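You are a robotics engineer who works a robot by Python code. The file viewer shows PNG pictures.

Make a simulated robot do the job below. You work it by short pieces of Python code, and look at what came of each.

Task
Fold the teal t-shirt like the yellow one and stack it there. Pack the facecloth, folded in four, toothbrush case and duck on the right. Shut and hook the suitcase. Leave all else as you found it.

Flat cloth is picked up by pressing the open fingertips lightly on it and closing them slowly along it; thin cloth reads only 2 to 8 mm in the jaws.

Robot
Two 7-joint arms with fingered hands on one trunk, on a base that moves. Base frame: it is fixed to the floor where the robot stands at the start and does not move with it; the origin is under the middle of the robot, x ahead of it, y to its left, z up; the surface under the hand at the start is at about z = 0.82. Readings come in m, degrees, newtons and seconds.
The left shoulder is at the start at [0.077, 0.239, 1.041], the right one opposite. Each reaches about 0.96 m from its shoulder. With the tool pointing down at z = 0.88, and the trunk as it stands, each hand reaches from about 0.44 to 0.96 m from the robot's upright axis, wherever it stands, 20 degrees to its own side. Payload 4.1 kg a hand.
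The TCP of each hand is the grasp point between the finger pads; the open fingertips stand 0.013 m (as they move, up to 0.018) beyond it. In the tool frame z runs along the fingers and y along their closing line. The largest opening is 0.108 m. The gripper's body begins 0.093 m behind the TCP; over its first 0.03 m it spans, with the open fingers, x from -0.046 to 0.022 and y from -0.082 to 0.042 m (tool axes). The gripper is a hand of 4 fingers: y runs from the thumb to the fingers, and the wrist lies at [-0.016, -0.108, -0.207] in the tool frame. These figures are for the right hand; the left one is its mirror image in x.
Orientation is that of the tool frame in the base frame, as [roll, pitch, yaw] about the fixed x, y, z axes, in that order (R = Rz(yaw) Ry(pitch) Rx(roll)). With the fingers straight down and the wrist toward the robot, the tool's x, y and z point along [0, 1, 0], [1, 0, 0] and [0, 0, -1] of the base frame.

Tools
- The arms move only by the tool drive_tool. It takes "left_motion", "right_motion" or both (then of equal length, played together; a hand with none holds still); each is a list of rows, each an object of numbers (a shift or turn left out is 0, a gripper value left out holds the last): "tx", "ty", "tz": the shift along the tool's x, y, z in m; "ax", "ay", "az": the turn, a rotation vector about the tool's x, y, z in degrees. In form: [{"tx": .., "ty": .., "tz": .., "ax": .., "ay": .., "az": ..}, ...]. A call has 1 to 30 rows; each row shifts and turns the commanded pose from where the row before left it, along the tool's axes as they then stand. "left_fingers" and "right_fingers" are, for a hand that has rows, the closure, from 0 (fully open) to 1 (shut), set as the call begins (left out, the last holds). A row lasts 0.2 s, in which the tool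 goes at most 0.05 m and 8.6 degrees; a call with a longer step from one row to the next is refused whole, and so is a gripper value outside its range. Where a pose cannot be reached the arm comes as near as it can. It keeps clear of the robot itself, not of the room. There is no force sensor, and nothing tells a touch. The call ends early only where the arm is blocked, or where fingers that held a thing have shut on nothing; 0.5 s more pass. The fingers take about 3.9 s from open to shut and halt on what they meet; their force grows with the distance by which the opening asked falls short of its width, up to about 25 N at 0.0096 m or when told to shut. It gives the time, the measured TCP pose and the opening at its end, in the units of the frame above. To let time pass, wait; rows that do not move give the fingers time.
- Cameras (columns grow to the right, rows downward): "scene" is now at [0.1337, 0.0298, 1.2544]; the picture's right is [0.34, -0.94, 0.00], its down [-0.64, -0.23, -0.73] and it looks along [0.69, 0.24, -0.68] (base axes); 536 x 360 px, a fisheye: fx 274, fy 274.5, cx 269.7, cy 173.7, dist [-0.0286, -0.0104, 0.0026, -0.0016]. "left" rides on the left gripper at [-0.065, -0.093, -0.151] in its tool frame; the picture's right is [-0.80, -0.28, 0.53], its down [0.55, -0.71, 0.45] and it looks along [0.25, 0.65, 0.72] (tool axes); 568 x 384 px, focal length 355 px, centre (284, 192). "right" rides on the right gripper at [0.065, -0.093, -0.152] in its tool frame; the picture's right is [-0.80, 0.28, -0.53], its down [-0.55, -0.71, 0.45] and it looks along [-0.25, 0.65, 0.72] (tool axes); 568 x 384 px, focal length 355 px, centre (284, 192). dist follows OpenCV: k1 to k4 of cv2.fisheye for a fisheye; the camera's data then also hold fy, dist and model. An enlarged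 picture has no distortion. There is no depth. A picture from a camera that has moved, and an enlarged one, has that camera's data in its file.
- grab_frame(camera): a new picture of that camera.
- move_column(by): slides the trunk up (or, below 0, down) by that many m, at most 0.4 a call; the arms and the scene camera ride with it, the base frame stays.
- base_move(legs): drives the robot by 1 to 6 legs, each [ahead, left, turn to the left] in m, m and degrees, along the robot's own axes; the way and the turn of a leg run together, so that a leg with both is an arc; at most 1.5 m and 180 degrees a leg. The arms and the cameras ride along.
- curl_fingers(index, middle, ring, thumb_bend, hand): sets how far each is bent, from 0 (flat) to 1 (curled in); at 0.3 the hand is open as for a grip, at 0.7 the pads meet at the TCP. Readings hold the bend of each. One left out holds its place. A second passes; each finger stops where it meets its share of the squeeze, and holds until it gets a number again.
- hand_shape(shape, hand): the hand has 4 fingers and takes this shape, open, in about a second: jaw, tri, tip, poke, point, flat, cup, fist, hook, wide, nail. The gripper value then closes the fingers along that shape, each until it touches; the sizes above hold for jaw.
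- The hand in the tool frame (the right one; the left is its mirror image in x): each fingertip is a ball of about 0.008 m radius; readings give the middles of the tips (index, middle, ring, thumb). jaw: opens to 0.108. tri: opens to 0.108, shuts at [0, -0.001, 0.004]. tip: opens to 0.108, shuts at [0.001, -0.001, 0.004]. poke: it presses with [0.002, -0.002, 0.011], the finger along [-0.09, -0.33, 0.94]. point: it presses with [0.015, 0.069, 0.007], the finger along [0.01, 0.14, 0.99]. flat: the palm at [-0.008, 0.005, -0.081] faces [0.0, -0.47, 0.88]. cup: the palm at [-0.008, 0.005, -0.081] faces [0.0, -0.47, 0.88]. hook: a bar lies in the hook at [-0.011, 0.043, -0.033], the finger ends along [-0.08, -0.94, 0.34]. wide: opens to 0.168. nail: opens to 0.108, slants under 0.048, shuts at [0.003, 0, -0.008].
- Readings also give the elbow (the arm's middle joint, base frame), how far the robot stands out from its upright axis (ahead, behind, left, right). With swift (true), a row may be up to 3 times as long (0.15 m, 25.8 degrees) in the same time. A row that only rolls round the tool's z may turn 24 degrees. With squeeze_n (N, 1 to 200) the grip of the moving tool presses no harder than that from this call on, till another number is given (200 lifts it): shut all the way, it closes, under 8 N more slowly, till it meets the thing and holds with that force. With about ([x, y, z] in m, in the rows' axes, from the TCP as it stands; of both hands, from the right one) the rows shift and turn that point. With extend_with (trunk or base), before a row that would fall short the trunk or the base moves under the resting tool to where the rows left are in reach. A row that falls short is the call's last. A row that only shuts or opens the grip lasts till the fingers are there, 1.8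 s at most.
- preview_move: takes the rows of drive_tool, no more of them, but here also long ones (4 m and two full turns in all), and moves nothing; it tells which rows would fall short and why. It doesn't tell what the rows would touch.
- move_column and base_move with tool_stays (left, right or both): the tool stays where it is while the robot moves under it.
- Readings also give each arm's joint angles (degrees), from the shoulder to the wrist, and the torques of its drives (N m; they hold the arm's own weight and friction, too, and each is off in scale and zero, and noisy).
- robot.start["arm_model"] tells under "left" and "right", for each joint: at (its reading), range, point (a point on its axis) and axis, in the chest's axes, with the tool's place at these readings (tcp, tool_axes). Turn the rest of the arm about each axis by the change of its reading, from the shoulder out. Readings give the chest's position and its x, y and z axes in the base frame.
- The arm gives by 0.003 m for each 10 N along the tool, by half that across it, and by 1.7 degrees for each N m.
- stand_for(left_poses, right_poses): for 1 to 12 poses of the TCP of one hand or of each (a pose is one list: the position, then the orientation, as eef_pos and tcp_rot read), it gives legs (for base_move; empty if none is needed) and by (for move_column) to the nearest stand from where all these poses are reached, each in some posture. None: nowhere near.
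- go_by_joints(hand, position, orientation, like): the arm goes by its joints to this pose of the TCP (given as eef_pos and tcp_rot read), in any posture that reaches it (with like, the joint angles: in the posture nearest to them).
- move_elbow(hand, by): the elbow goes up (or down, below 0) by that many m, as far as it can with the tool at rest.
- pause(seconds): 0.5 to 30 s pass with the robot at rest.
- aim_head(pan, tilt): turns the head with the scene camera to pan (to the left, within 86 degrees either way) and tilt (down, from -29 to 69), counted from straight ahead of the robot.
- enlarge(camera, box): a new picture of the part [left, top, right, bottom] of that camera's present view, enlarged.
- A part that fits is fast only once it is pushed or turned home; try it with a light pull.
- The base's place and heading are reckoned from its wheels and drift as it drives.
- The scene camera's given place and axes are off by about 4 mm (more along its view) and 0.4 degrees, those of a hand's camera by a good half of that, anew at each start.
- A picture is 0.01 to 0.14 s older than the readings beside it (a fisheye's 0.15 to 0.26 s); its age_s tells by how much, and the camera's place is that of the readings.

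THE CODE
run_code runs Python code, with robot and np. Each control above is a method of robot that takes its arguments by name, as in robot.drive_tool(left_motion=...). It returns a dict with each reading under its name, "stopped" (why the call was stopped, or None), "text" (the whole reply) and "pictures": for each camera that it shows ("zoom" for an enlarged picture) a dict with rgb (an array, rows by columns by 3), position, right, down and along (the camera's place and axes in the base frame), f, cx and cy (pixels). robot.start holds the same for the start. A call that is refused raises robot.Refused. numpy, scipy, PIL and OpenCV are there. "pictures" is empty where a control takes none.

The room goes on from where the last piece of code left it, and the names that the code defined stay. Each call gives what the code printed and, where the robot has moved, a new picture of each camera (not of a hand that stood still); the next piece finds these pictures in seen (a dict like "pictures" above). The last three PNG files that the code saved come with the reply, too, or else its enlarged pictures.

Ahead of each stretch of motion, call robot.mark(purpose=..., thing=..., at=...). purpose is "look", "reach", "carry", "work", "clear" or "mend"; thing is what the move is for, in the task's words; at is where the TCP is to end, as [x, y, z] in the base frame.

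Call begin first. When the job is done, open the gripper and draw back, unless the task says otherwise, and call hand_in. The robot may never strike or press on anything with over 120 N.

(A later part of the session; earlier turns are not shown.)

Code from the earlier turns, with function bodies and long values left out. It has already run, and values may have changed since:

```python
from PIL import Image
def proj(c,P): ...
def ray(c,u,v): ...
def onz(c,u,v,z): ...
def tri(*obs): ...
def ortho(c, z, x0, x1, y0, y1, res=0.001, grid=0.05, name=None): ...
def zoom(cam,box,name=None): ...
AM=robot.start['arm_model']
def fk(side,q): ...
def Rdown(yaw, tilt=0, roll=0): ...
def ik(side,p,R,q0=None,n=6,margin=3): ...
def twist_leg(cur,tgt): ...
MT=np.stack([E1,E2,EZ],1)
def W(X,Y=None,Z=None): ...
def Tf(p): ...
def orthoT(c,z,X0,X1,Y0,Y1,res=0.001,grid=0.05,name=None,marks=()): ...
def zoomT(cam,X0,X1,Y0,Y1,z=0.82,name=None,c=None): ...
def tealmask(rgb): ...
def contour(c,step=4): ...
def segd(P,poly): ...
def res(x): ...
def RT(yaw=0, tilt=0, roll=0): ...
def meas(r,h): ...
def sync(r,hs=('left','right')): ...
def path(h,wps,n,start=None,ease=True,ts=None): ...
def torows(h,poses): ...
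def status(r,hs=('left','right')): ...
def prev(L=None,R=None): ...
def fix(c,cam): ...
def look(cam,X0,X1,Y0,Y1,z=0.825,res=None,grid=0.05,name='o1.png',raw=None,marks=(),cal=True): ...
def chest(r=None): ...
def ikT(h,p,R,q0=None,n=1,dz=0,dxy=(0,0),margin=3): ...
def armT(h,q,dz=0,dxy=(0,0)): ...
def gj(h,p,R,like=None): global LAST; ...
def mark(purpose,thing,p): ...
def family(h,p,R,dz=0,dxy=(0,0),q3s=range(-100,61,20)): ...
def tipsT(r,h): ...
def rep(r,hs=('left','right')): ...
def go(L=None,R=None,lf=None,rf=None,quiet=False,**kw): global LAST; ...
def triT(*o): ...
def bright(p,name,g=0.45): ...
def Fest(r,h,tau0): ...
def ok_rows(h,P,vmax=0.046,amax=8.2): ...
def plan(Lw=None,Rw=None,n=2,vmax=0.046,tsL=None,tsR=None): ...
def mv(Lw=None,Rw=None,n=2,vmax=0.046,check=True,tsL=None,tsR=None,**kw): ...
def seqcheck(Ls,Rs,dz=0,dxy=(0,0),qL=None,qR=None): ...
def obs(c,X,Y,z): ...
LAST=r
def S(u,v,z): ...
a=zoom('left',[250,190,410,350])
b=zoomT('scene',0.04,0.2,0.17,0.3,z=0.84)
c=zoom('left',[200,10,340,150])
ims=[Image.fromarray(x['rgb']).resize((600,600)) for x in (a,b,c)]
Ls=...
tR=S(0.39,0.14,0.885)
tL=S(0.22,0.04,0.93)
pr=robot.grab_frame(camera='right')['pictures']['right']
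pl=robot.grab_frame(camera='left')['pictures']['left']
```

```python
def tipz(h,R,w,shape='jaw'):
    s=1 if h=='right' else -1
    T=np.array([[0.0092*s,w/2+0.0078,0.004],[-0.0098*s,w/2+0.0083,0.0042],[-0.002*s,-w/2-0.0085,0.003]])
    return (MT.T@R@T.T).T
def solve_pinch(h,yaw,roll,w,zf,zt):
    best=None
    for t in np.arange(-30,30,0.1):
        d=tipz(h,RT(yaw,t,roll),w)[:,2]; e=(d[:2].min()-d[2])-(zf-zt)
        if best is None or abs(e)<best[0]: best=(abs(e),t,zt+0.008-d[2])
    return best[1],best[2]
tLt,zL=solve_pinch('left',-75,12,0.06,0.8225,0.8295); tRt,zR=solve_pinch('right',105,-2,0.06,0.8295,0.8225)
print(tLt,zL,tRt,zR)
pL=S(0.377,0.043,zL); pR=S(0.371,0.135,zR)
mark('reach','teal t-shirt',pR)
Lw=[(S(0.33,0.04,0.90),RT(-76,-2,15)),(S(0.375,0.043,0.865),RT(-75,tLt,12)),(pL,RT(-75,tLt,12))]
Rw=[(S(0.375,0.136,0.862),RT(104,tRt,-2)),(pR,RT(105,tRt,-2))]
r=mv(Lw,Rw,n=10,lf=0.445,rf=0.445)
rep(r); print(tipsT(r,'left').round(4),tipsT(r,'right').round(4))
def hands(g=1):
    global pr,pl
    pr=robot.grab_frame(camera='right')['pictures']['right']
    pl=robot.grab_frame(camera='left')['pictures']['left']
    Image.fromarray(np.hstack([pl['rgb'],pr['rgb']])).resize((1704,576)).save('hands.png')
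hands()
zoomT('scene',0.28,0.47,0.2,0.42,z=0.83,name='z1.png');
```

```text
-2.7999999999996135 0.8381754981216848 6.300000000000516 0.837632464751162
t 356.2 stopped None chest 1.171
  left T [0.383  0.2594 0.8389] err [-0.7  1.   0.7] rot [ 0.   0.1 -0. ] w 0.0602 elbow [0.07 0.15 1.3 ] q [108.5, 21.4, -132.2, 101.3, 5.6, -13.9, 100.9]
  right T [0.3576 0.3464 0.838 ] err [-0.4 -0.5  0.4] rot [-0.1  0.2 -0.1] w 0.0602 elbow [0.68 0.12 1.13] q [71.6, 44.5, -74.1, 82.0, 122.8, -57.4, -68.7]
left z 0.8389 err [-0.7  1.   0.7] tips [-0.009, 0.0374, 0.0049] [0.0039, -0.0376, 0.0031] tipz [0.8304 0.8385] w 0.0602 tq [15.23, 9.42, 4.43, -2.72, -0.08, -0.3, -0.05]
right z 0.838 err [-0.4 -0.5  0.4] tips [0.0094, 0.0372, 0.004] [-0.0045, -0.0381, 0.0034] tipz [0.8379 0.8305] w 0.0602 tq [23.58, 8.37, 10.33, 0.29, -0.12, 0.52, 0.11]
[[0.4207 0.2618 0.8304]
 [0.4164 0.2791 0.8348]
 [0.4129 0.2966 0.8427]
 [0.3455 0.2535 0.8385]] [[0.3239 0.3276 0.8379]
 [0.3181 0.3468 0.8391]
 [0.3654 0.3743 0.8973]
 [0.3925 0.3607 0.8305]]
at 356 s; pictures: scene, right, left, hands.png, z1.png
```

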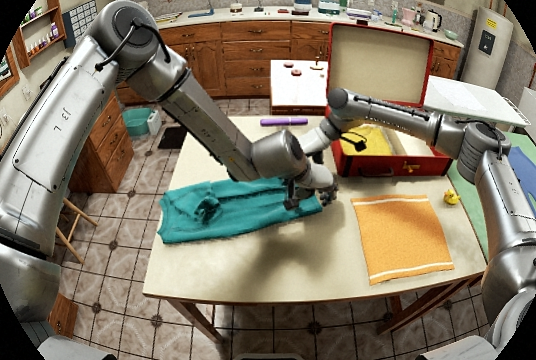

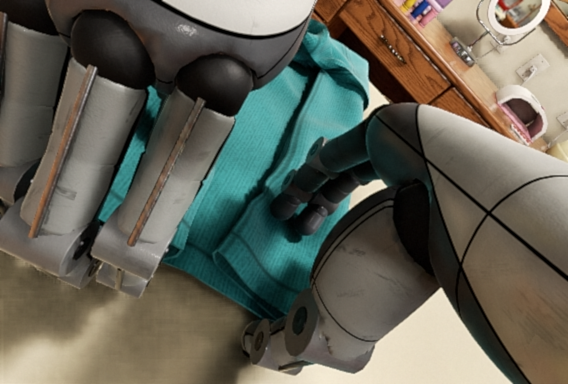

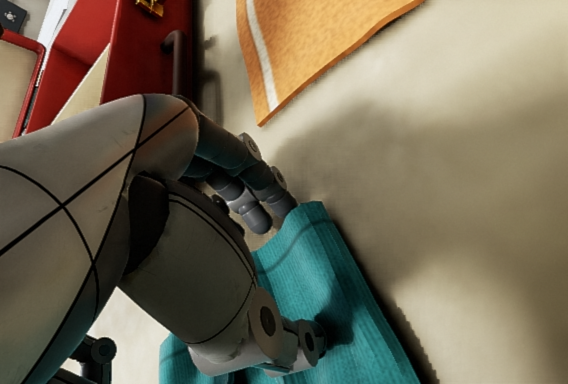

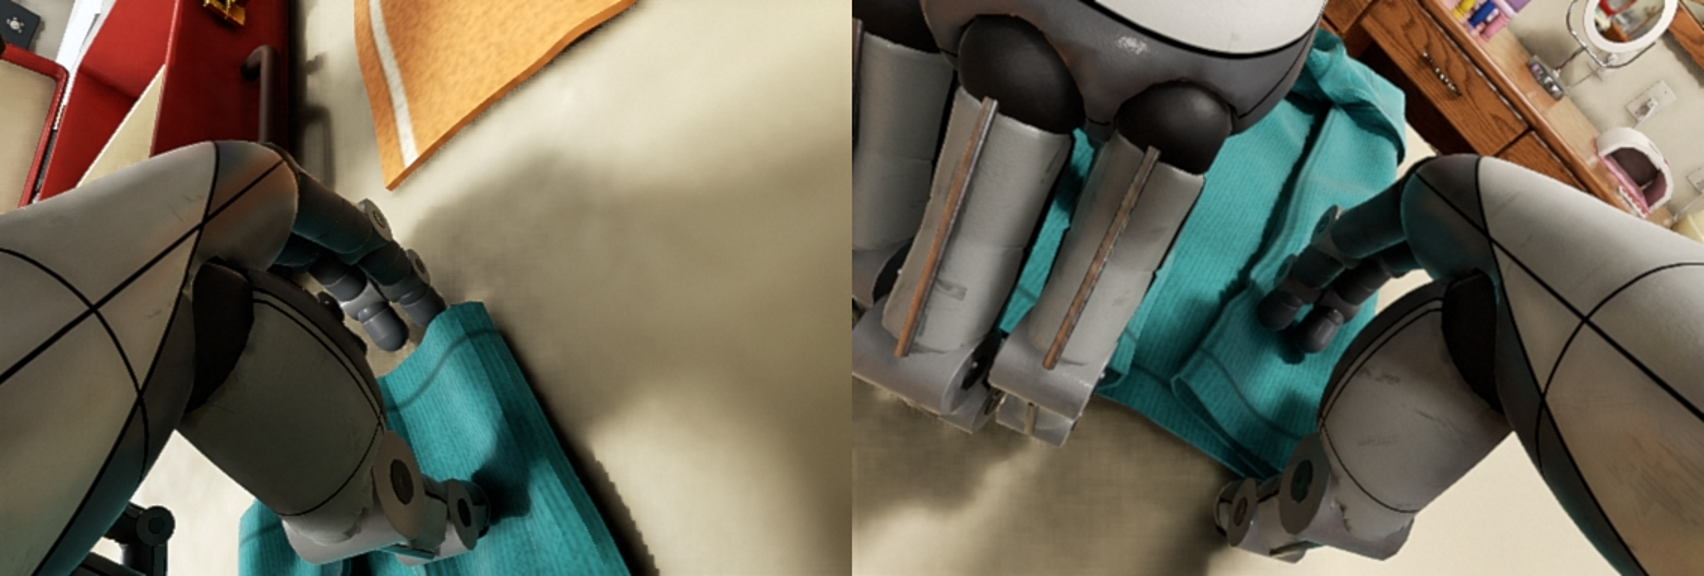

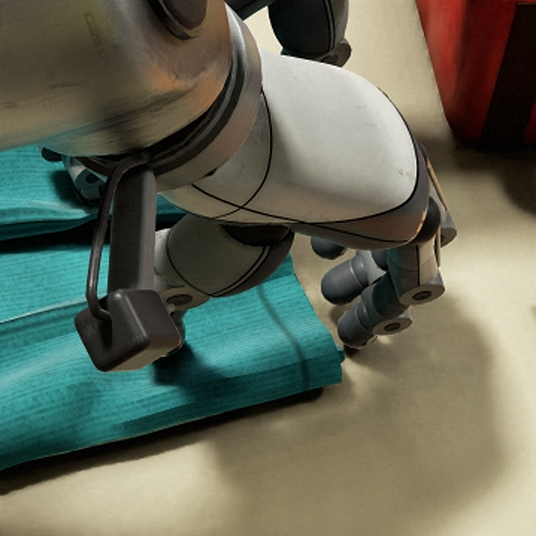

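```python
L=[];R=[]
n=10
for i in range(1,n+1):
    s=i/n; w=0.06-0.05*s
    tl,zl=solve_pinch('left',-75,12,w,0.8222+0.0008*s,0.8292-0.002*s); tr,zr=solve_pinch('right',105,-2,w,0.8292-0.002*s,0.8222+0.0008*s)
    L.append((S(0.377-0.017*s,0.043,zl),RT(-75,tl,12))); R.append((S(0.371-0.017*s,0.135,zr),RT(105,tr,-2)))
print(tl,zl,tr,zr)
L+=[L[-1]]*2; R+=[R[-1]]*2
mark('work','teal t-shirt',R[-1][0])
r=go(L,R,lf=1.0,rf=1.0,squeeze_n=11)
rep(r); print(tipsT(r,'left').round(4),tipsT(r,'right').round(4))
hands()
zoomT('scene',0.28,0.47,0.2,0.42,z=0.83,name='z1.png');
```

```text
-1.999999999999602 0.8372559842412509 12.2000000000006 0.8367118092952309
t 359.0 stopped None chest 1.171
  left T [0.3662 0.2559 0.839 ] err [-0.9  1.2  1.7] rot [ 0.4 -0.1 -0.1] w 0.0 elbow [0.05 0.15 1.3 ] q [107.4, 24.2, -131.9, 103.4, 3.9, -14.7, 100.0]
  right T [0.341  0.3435 0.839 ] err [-0.4  0.3  2.3] rot [ 0.2 -0.2  0.1] w 0.0 elbow [0.68 0.12 1.11] q [68.8, 43.4, -70.2, 80.3, 125.8, -57.7, -72.1]
left z 0.839 err [-0.9  1.2  1.7] tips [-0.0093, 0.0006, 0.0042] [0.0005, -0.0158, 0.004] tipz [0.833  0.8358] w 0.0 tq [14.98, 7.55, 4.05, -2.24, -0.02, -0.04, 0.02]
right z 0.839 err [-0.4  0.3  2.3] tips [0.0105, 0.0048, 0.0054] [-0.0008, -0.0157, 0.0037] tipz [0.8343 0.8322] w 0.0 tq [21.78, 7.42, 10.32, 1.43, -0.32, 0.35, 0.11]
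[[0.3687 0.2481 0.833 ]
 [0.3671 0.2677 0.8357]
 [0.3595 0.2824 0.8434]
 [0.3505 0.2529 0.8358]] [[0.338  0.332  0.8343]
 [0.334  0.3515 0.8348]
 [0.3544 0.3726 0.8968]
 [0.3548 0.3483 0.8322]]
at 360 s; pictures: scene, right, left, hands.png, z1.png
```

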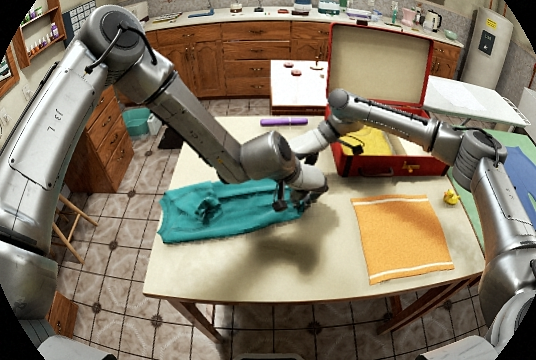

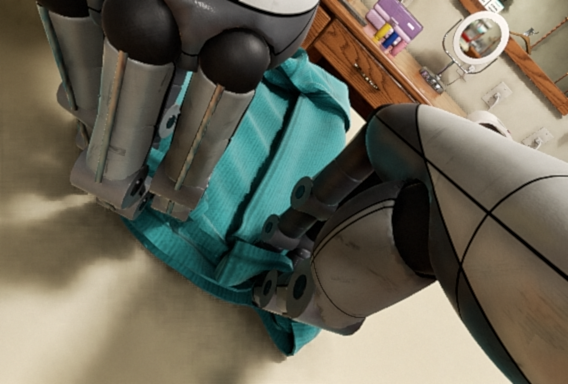

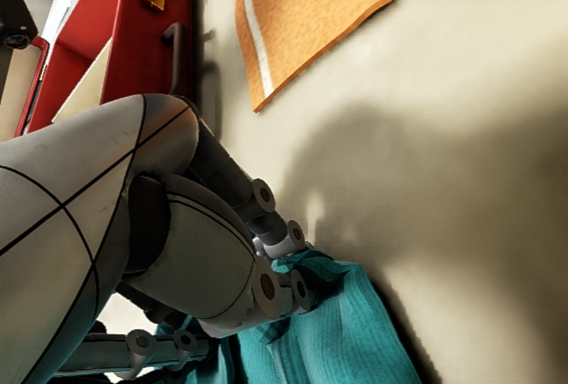

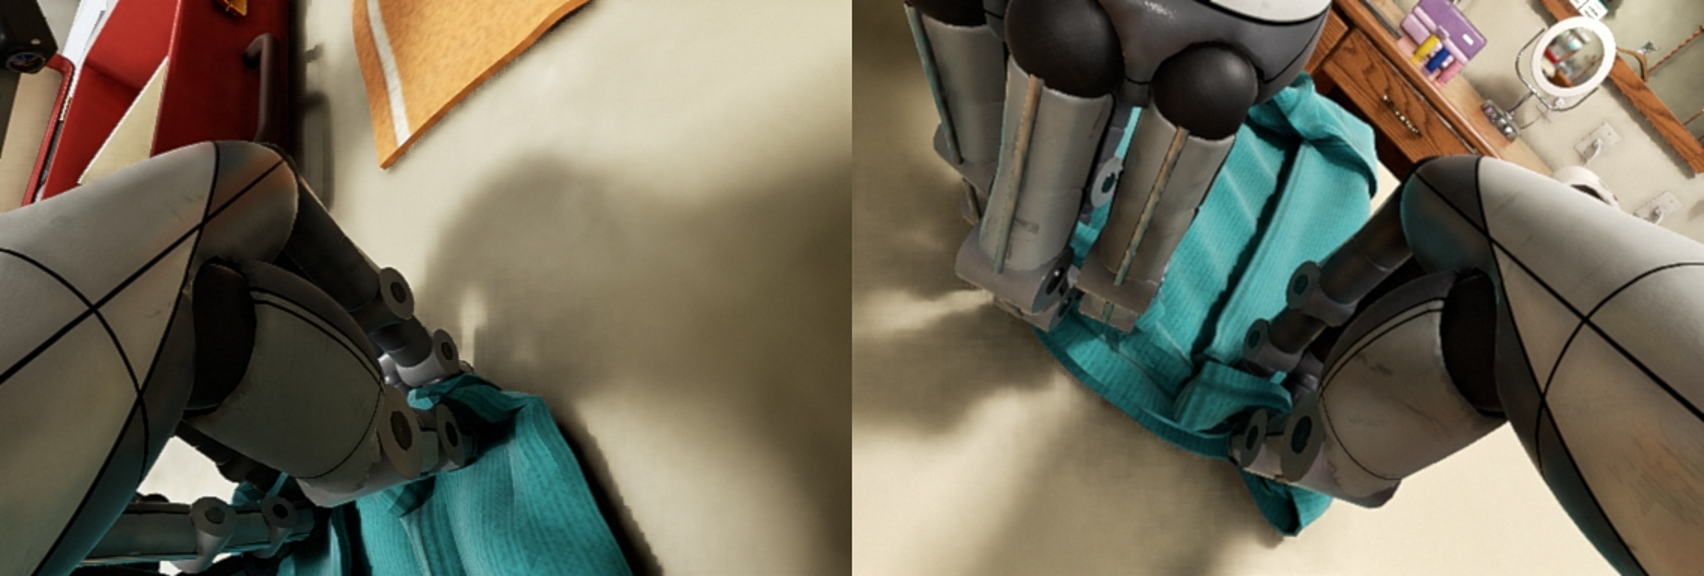

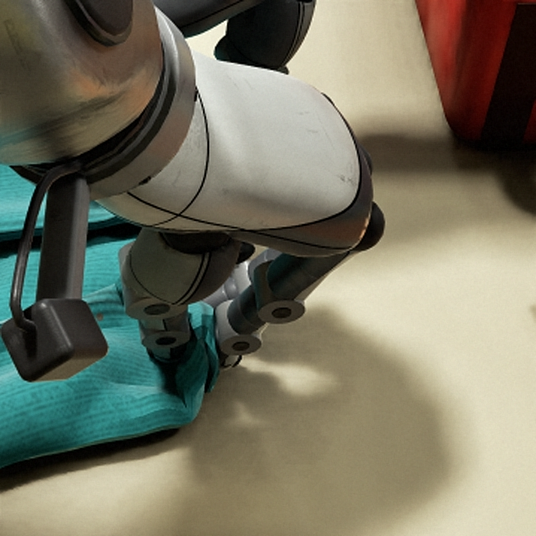

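```python
eL=S(0.352,0.043,0.878); eR=S(0.346,0.135,0.878)
mark('work','teal t-shirt',eR)
r=mv([(eL,RT(-75,0,12))],[(eR,RT(105,9,-2))],n=4)
rep(r)
hands()
zoomT('scene',0.25,0.47,0.18,0.42,z=0.84,name='z1.png');
```

```text
t 361.8 stopped None chest 1.169
  left T [0.3589 0.2537 0.8789] err [-0.4  0.7  0.9] rot [-0.1 -0.1 -0.1] w 0.0 elbow [0.02 0.14 1.32] q [110.8, 28.8, -131.1, 107.1, 0.0, -13.3, 103.4]
  right T [0.3328 0.3419 0.8785] err [-0.8  0.4  0.5] rot [-0.3  0.1  0. ] w 0.0 elbow [0.68 0.13 1.15] q [74.4, 45.2, -73.1, 84.4, 126.0, -57.0, -66.3]
left z 0.8789 err [-0.4  0.7  0.9] tips [-0.008, 0.0011, 0.0038] [0.0005, -0.0158, 0.004] tipz [0.8735 0.8751] w 0.0 tq [15.66, 7.97, 4.92, -2.01, -0.01, -0.28, 0.09]
right z 0.8785 err [-0.8  0.4  0.5] tips [0.0105, 0.0048, 0.0054] [-0.0006, -0.0153, 0.0039] tipz [0.8736 0.8722] w 0.0 tq [23.06, 7.9, 10.96, 0.43, -0.12, 0.59, 0.08]
at 362 s; pictures: scene, right, left, hands.png, z1.png
```

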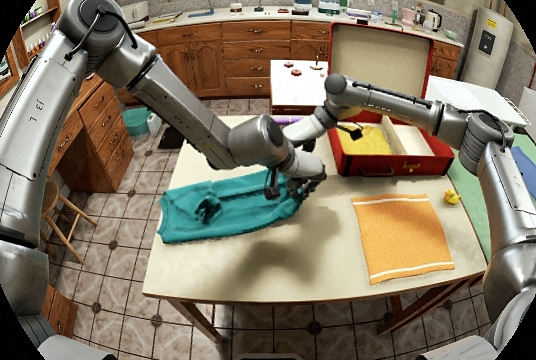

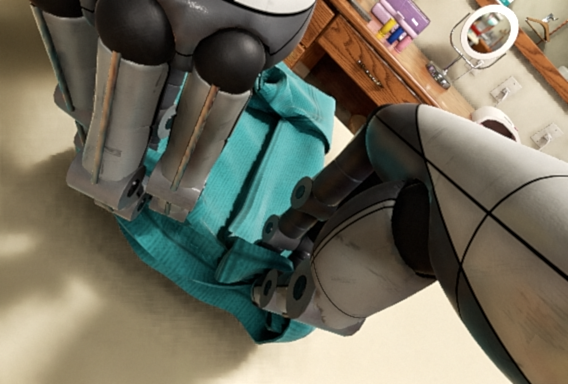

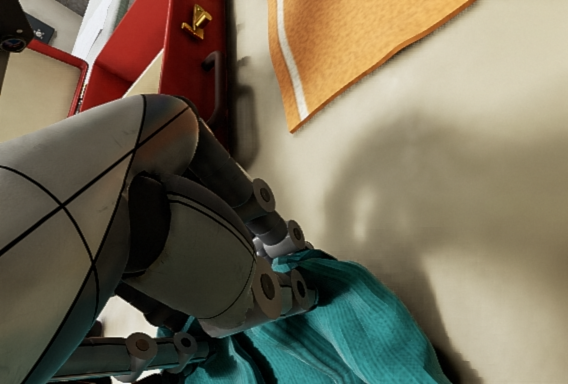

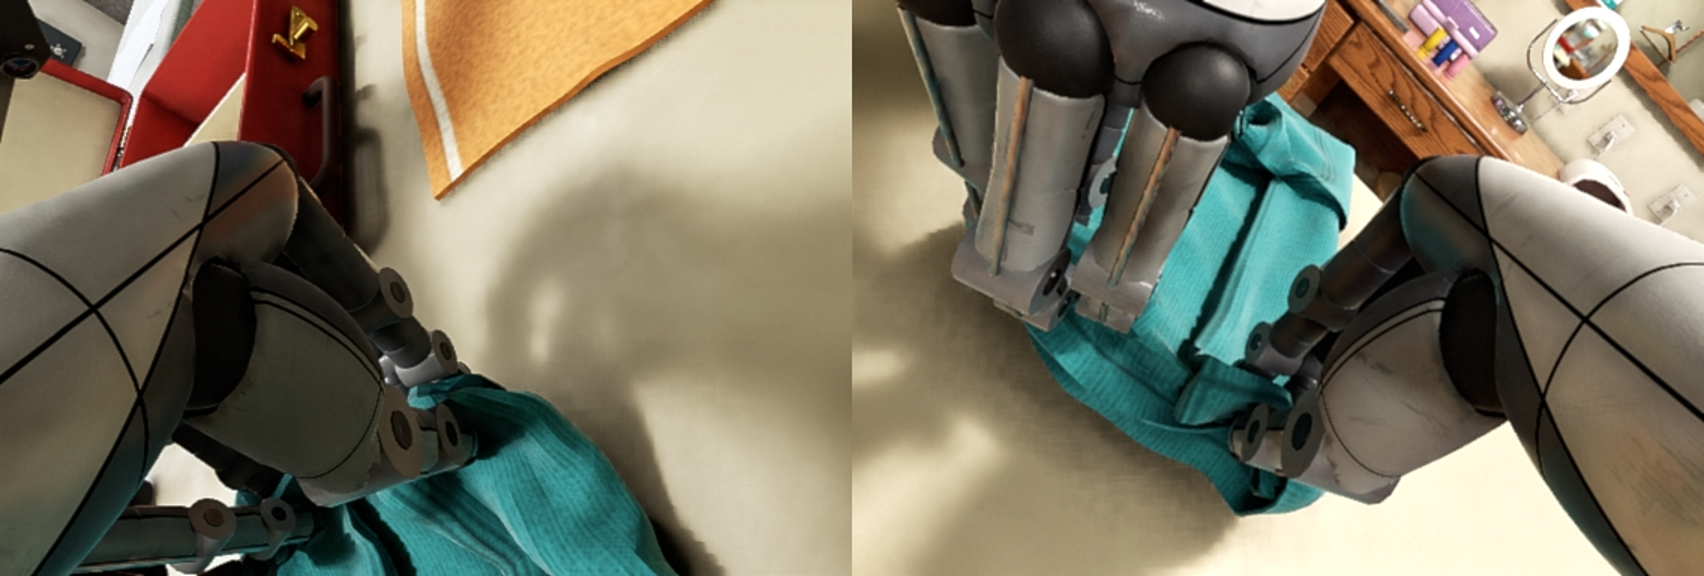

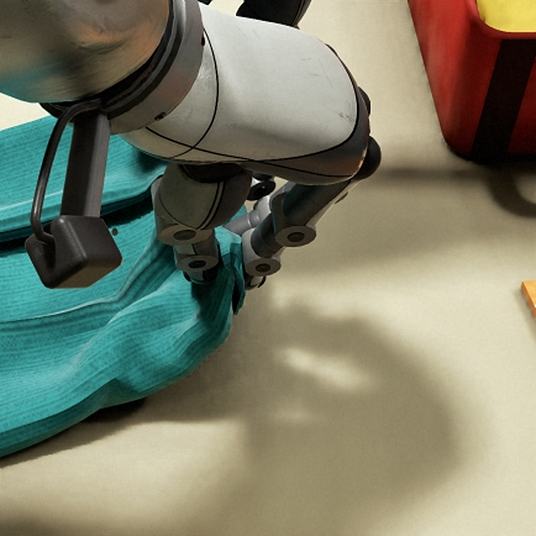

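```python
us=[(0.30,0.935),(0.20,0.968),(0.115,0.935),(0.066,0.876)]
tl=[5,12,20,26]; tr=[4,-4,-12,-18]
Lw=[(S(u+0.003,0.043,z),RT(-76,a,12)) for (u,z),a in zip(us,tl)]
Rw=[(S(u-0.003,0.135,z),RT(104,a,-2)) for (u,z),a in zip(us,tr)]
mark('work','teal t-shirt',Rw[-1][0])
r=mv(Lw,Rw,n=16)
rep(r)
ps=look('scene',-0.1,0.35,0.05,0.5,z=0.835,name='o1.png',raw='raw1.png')
hands()
```

```text
t 365.6 stopped None chest 1.167
  left T [0.0805 0.192  0.8757] err [-2.6  0.2 -0.3] rot [-0.2 -0.3 -0.1] w 0.0 elbow [-0.32 -0.09  1.14] q [42.3, 80.8, -76.4, 118.3, -13.8, 16.4, 60.0]
  right T [0.0542 0.28   0.876 ] err [-3.1 -0.4  0. ] rot [-0.2  0.1 -0. ] w 0.0 elbow [0.39 0.15 1.21] q [98.2, 6.1, -91.8, 69.8, 108.5, -54.2, -26.7]
left z 0.8757 err [-2.6  0.2 -0.3] tips [-0.008, 0.0011, 0.0038] [0.0005, -0.0158, 0.004] tipz [0.8712 0.8655] w 0.0 tq [9.39, 13.96, 6.74, 2.25, 0.12, 0.55, -0.02]
right z 0.876 err [-3.1 -0.4  0. ] tips [0.0105, 0.0048, 0.0054] [-0.0006, -0.0153, 0.0039] tipz [0.869 0.877] w 0.0 tq [23.29, 10.0, 9.47, -1.82, -0.99, 0.69, -0.02]
at 366 s; pictures: scene, right, left, raw1.png, o1.png, hands.png
```

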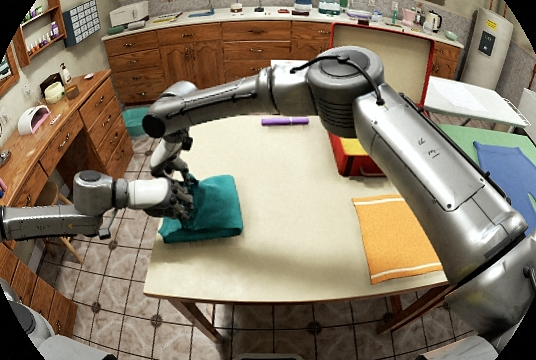

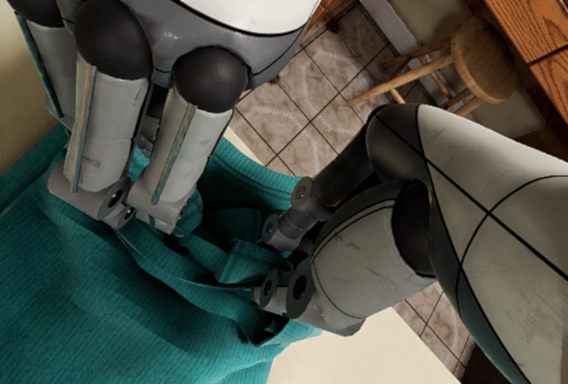

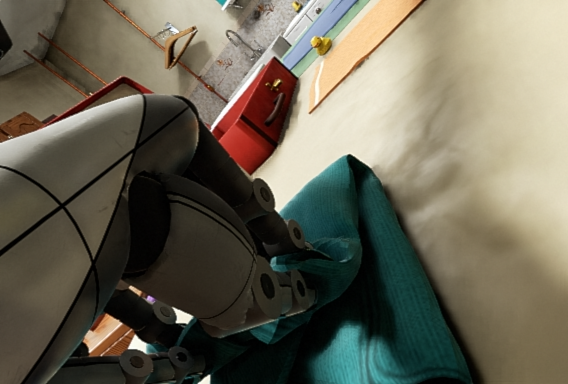

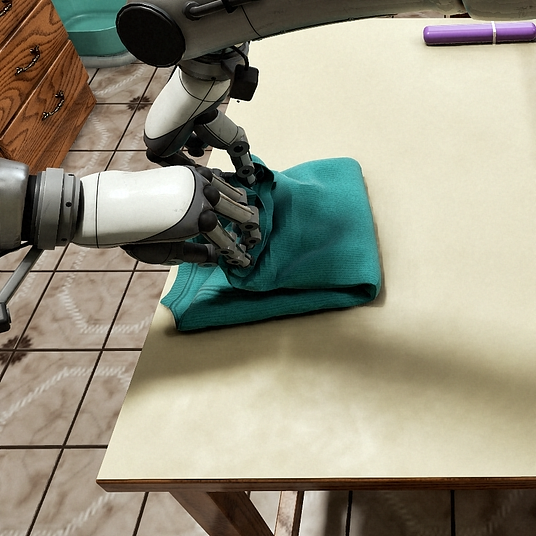

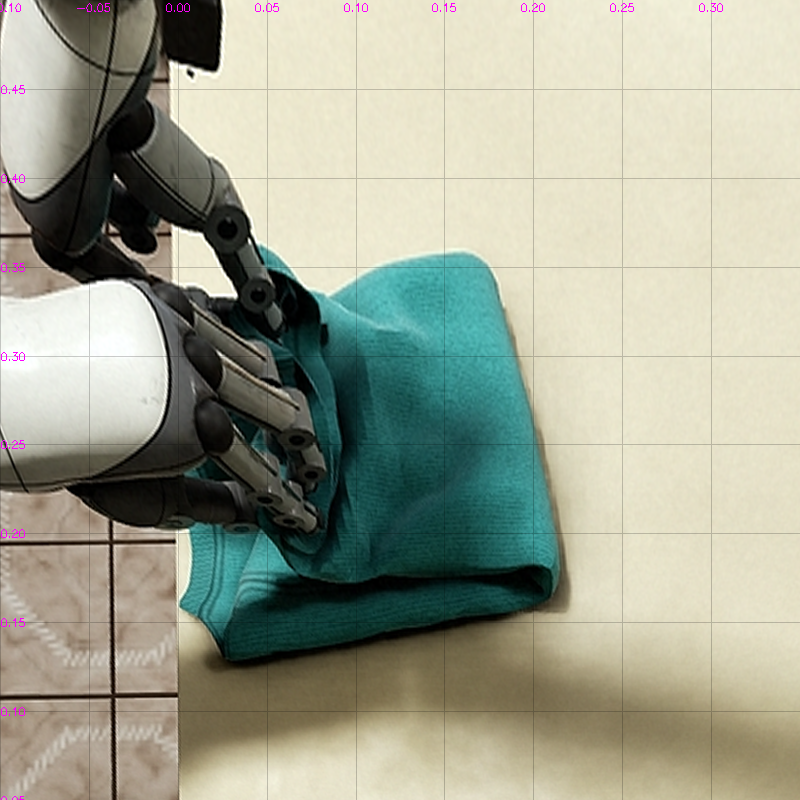

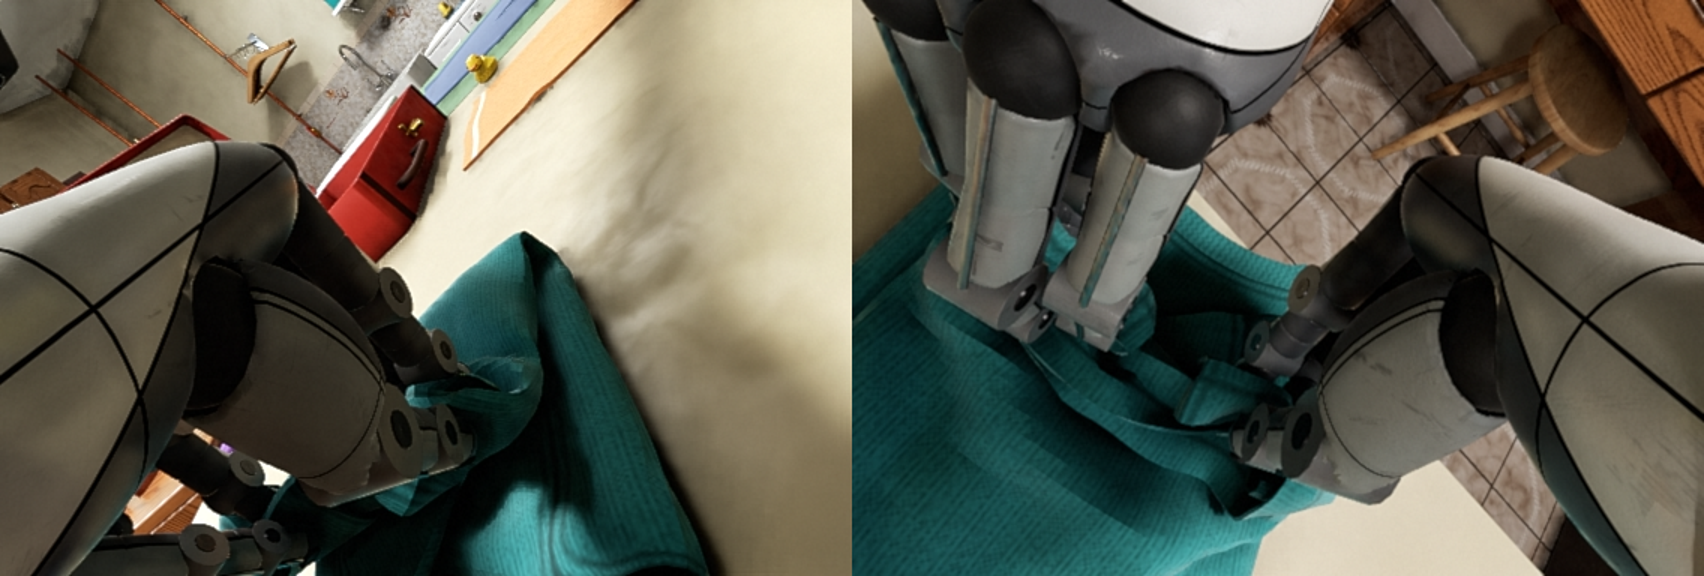

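```python
aL=(S(0.061,0.043,0.868),RT(-76,26,12)); aR=(S(0.055,0.135,0.867),RT(104,-18,-2))
mark('clear','teal t-shirt',S(0.0,0.135,0.905))
r=mv([aL],[aR],n=2,quiet=True)
Lw=[(S(0.040,0.043,0.870),RT(-76,18,12)),(S(0.012,0.043,0.877),RT(-76,16,12)),(S(-0.01,0.043,0.905),RT(-76,16,12))]
Rw=[(S(0.034,0.135,0.869),RT(104,-12,-2)),(S(0.006,0.135,0.876),RT(104,-10,-2)),(S(-0.016,0.135,0.905),RT(104,-10,-2))]
L=[aL]+path('left',Lw,11,ease=False,ts=[0.6,0.82,1]); R=[aR]+path('right',Rw,11,ease=False,ts=[0.6,0.82,1])
prev(L,R)
r=go(L,R,lf=0.55,rf=0.55)
rep(r)
ps=look('scene',-0.1,0.35,0.05,0.5,z=0.835,name='o1.png',raw='raw1.png')
hands()
```

```text
every row is in reach
left fingertips at the last pose, as now bent (base frame): [[0.494, 0.08, 0.9], [0.494, 0.097, 0.904], [0.488, 0.113, 0.91], [0.477, 0.086, 0.897]]
right fingertips at the last pose, as now bent (base frame): [[0.471, 0.165, 0.9], [0.469, 0.186, 0.9], [0.462, 0.198, 0.978], [0.488, 0.178, 0.905]]
t 371.1 stopped None chest 1.17
  left T [0.006  0.1752 0.9058] err [0.  0.4 0.8] rot [-0.2  0.3  0.1] w 0.0481 elbow [-0.33 -0.13  1.22] q [55.0, 93.3, -88.2, 120.2, -20.1, 20.3, 68.8]
  right T [-0.0204  0.2621  0.9059] err [-0.6 -1.2  0.9] rot [0.2 0.  0.1] w 0.0486 elbow [0.35 0.13 1.2 ] q [98.4, -0.3, -85.3, 61.6, 109.9, -53.6, -28.7]
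left z 0.9058 err [0.  0.4 0.8] tips [-0.0094, 0.0319, 0.0036] [0.0033, -0.0336, 0.003] tipz [0.9091 0.8945] w 0.0481 tq [8.67, 12.32, 5.91, 0.73, 0.27, 0.18, 0.04]
right z 0.9059 err [-0.6 -1.2  0.9] tips [0.0088, 0.0323, 0.004] [-0.0026, -0.0325, 0.0032] tipz [0.8959 0.9086] w 0.0486 tq [20.99, 8.81, 9.88, -1.23, -0.72, 0.63, 0.03]
at 371 s; pictures: scene, right, left, raw1.png, o1.png, hands.png
```

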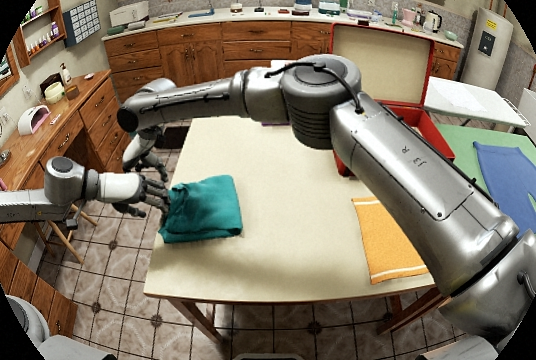

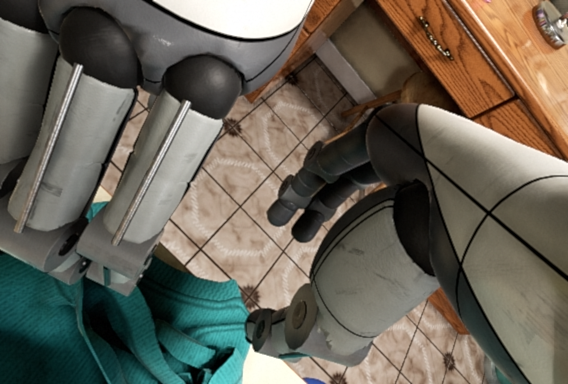

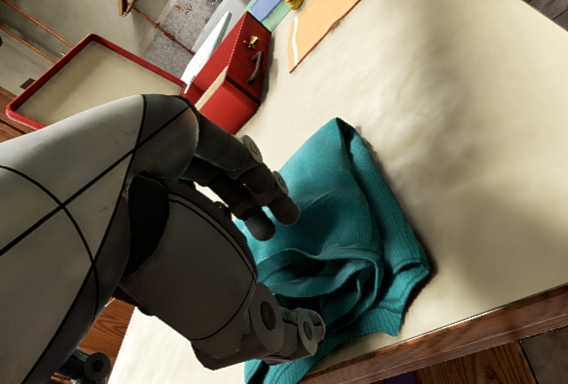

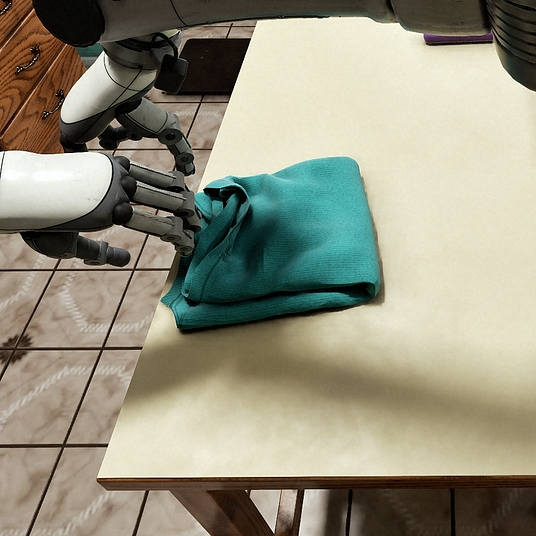

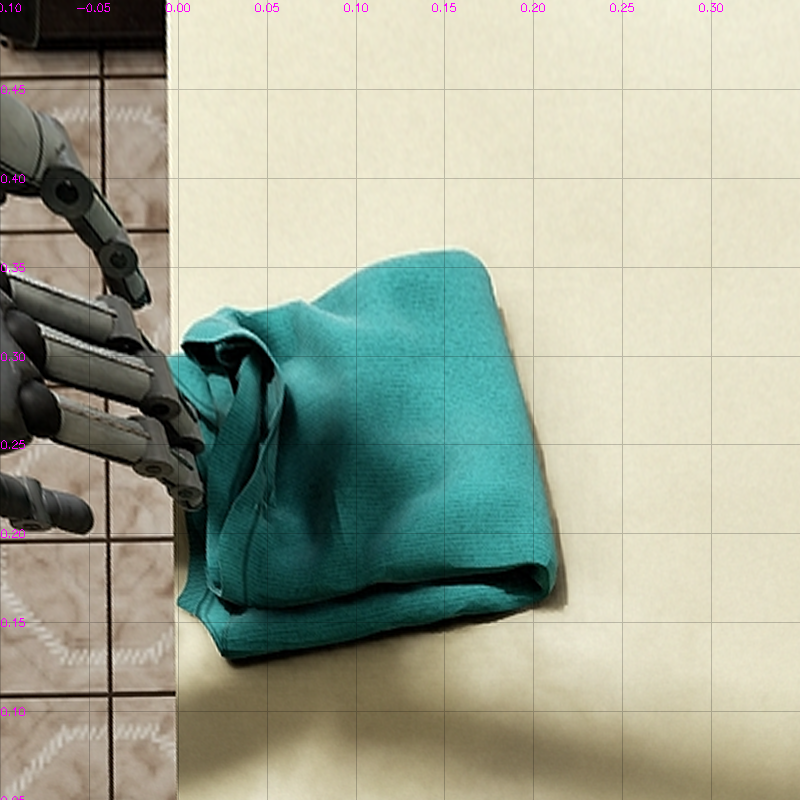

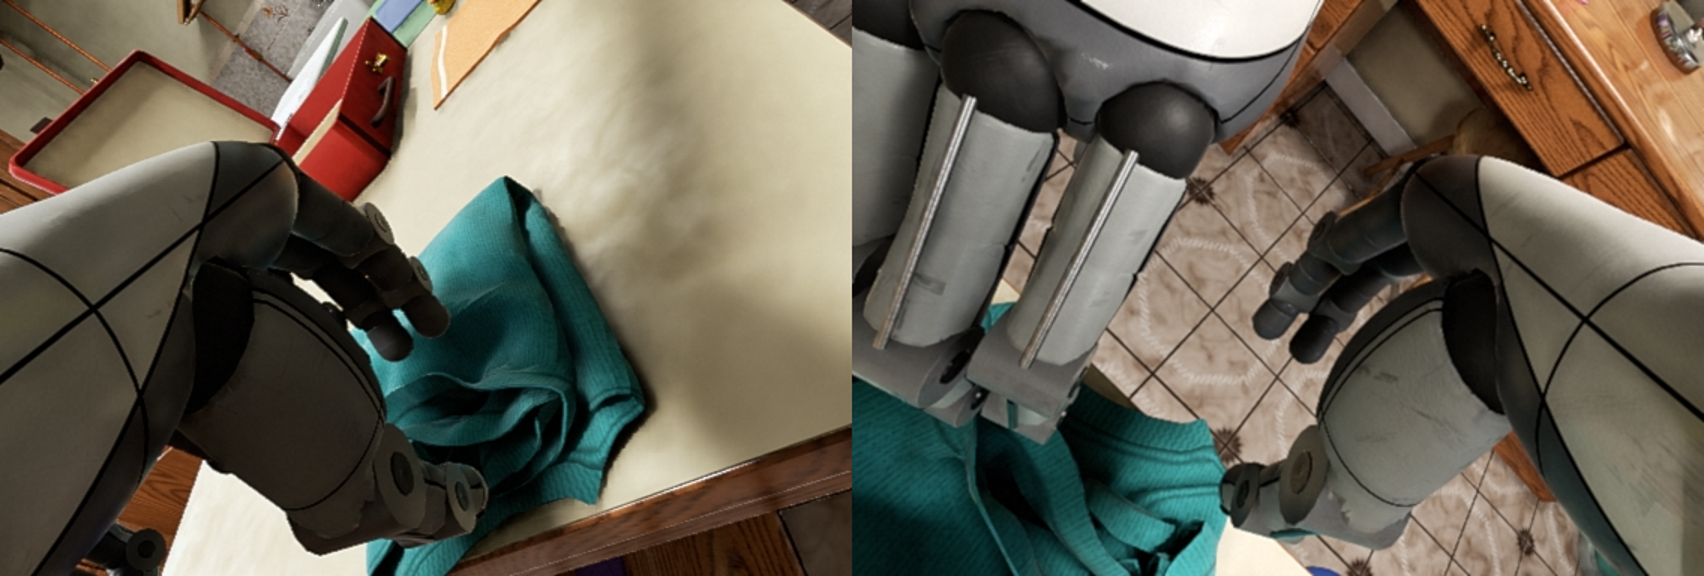

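```python
sc=robot.grab_frame(camera='scene')['pictures']['scene']; scf=fix(sc,'scene')
for nm,(u,v,z) in dict(desk1=(105,90,0.78),desk2=(60,160,0.78),desk3=(10,245,0.78),stool=(50,200,0.55),edge1=(144,293,0.82),edge2=(191,118,0.82)).items(): print(nm,Tf(onz(scf,u,v,z)).round(3))
def bythumb(h,pt,R,w):
    return np.array(pt,float)-tipz(h,R,w)[2], R
for tilt in (40,50):
  for roll in (0,10):
    R=RT(-77.5,tilt,roll); q=LAST['left_joint angles']
    for pt in [(-0.04,0.195,0.805),(-0.028,0.2,0.834),(0.015,0.21,0.835)]:
        p,_=bythumb('left',pt,R,0.085)
        e,q=ikT('left',p,R,q); print(tilt,roll,p.round(3),round(e,3),q.round(0),armT('left',q,0,(0,0))[[3,5]].round(2).tolist())
ps=look('scene',-0.06,0.24,0.08,0.38,z=0.823,name='o1.png',raw='raw1.png')
pl2=look('left',-0.06,0.24,0.08,0.38,z=0.823,name='o2.png',cal=False)
```

```text
desk1 [-0.694  1.098  0.78 ]
desk2 [-0.62   0.493  0.78 ]
desk3 [-0.656  0.052  0.78 ]
stool [-0.84   0.449  0.55 ]
edge1 [-0.005  0.001  0.82 ]
edge2 [-0.027  0.675  0.82 ]
40 0 [-0.003  0.201  0.84 ] 0.0 [ 38.  78. -79.  97.   7.  49.  45.] [[-0.32, -0.1, 1.11], [-0.22, 0.17, 0.93]]
40 0 [0.009 0.206 0.869] 0.0 [ 40.  80. -79. 100.   7.  47.  48.] [[-0.32, -0.1, 1.12], [-0.21, 0.18, 0.96]]
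40 0 [0.052 0.216 0.87 ] 0.0 [ 42.  76. -79. 103.   7.  40.  49.] [[-0.31, -0.08, 1.11], [-0.16, 0.19, 0.96]]
40 10 [-0.002  0.195  0.839] 0.0 [ 36.  80. -79. 102.  11.  45.  31.] [[-0.32, -0.11, 1.12], [-0.21, 0.15, 0.93]]
40 10 [0.01  0.2   0.868] 0.0 [ 38.  82. -79. 105.  11.  43.  34.] [[-0.33, -0.11, 1.13], [-0.2, 0.15, 0.96]]
40 10 [0.053 0.21  0.869] 0.0 [ 40.  78. -78. 108.  11.  36.  35.] [[-0.32, -0.09, 1.12], [-0.16, 0.16, 0.96]]
50 0 [-0.01   0.2    0.846] 0.0 [ 34.  76. -77.  93.  14.  59.  39.] [[-0.32, -0.1, 1.09], [-0.24, 0.17, 0.9]]
50 0 [0.002 0.205 0.875] 0.0 [ 35.  78. -76.  97.  14.  56.  41.] [[-0.32, -0.1, 1.1], [-0.22, 0.17, 0.93]]
50 0 [0.045 0.215 0.876] 0.0 [ 37.  74. -76. 100.  14.  49.  41.] [[-0.31, -0.09, 1.09], [-0.18, 0.18, 0.93]]
50 10 [-0.008  0.193  0.845] 0.0 [ 32.  77. -77.  96.  15.  57.  27.] [[-0.32, -0.11, 1.09], [-0.23, 0.15, 0.9]]
50 10 [0.004 0.198 0.874] 0.0 [ 34.  79. -76. 100.  15.  54.  30.] [[-0.32, -0.11, 1.11], [-0.22, 0.16, 0.93]]
50 10 [0.047 0.208 0.875] 0.0 [ 35.  76. -75. 103.  15.  47.  30.] [[-0.31, -0.1, 1.09], [-0.18, 0.17, 0.93]]
at 371 s; pictures: raw1.png, o1.png, o2.png
```

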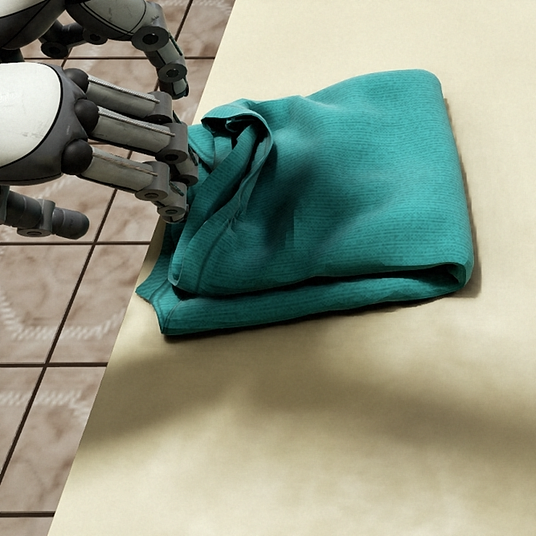

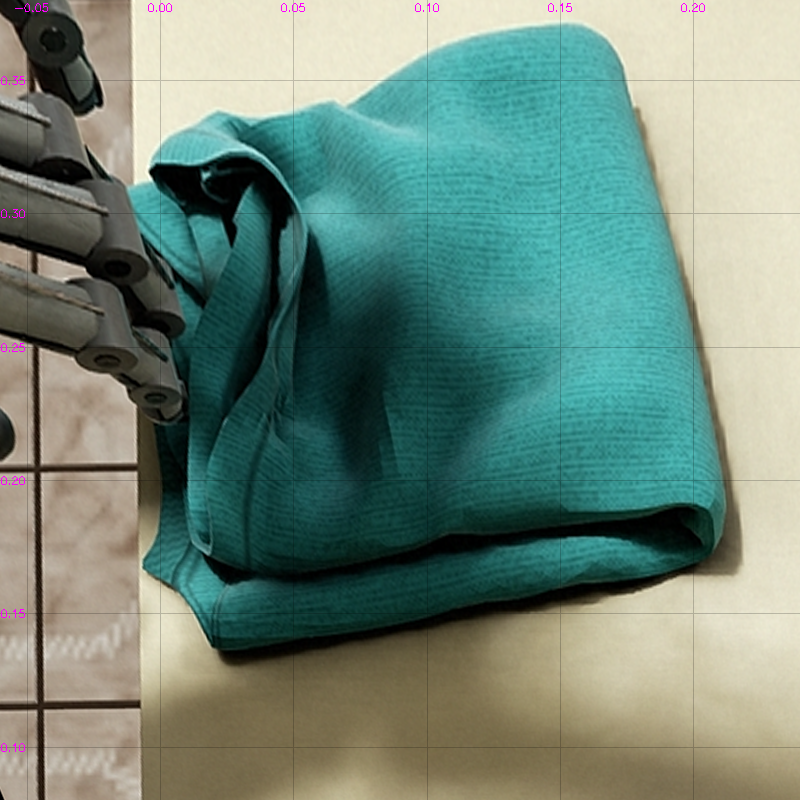

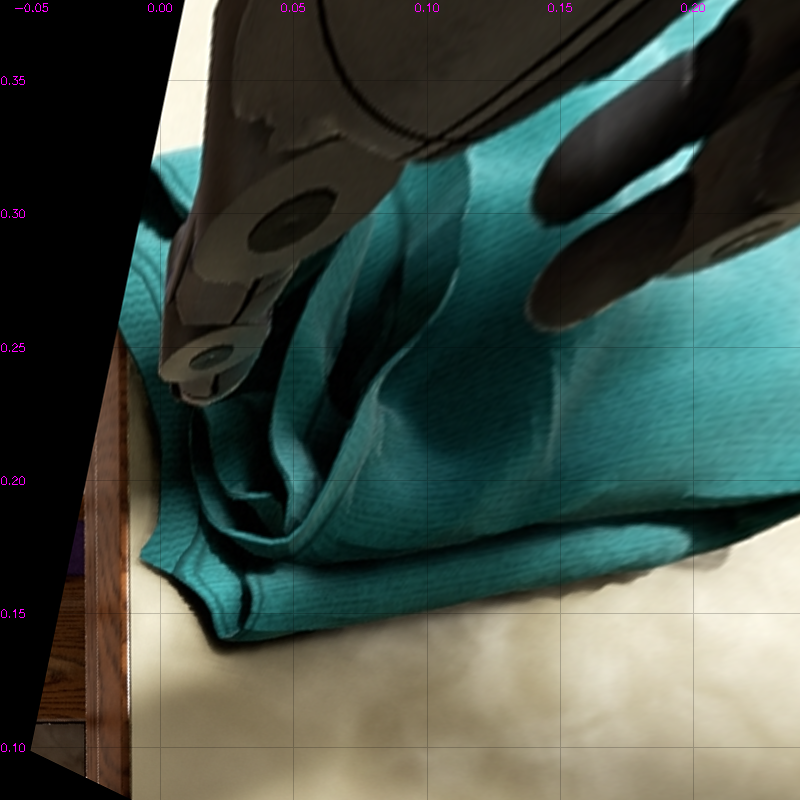

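```python
RL=RT(-77.5,48,4)
preL=bythumb('left',(-0.068,0.204,0.80),RL,0.108)
print(preL[0])
Rp=RT(5,0,0)
b0=S(0.213,0.092,0.8395)
mark('reach','teal t-shirt',b0)
Lw=[(np.array([-0.025,0.195,0.90]),RT(-77,30,8)),preL]
Rw=[(S(0.08,0.13,0.93),RT(70,-4,0)),(S(0.19,0.10,0.915),RT(20,0,0)),(S(0.215,0.092,0.875),Rp),(b0,Rp)]
r=mv(Lw,Rw,n=16,lf=0.0,rf=0.2)
print(tipsT(r,'right').round(3),tipsT(r,'left').round(3))
ps=look('scene',-0.1,0.3,0.05,0.45,z=0.835,name='o1.png')
hands()
```

```text
[-0.02818386  0.20732142  0.8481964 ]
t 375.0 stopped None chest 1.167
  left T [-0.0287  0.2077  0.8482] err [-0.5  0.4  0. ] rot [ 0.1 -0.1 -0.1] w 0.1045 elbow [-0.32 -0.11  1.1 ] q [33.0, 77.5, -75.1, 92.1, 11.4, 58.9, 38.2]
  right T [0.2122 0.2697 0.8408] err [-0.8 -1.1  1.3] rot [ 0.   0.1 -0.1] w 0.0883 elbow [0.54 0.17 1.21] q [92.4, 28.0, -108.9, 114.5, 40.2, -69.6, 120.7]
[[0.199 0.32  0.836]
 [0.217 0.322 0.836]
 [0.24  0.264 0.9  ]
 [0.223 0.22  0.838]] [[ 0.017  0.207  0.891]
 [ 0.012  0.223  0.891]
 [ 0.007  0.241  0.895]
 [-0.07   0.209  0.802]]
at 375 s; pictures: scene, right, left, o1.png, hands.png
```

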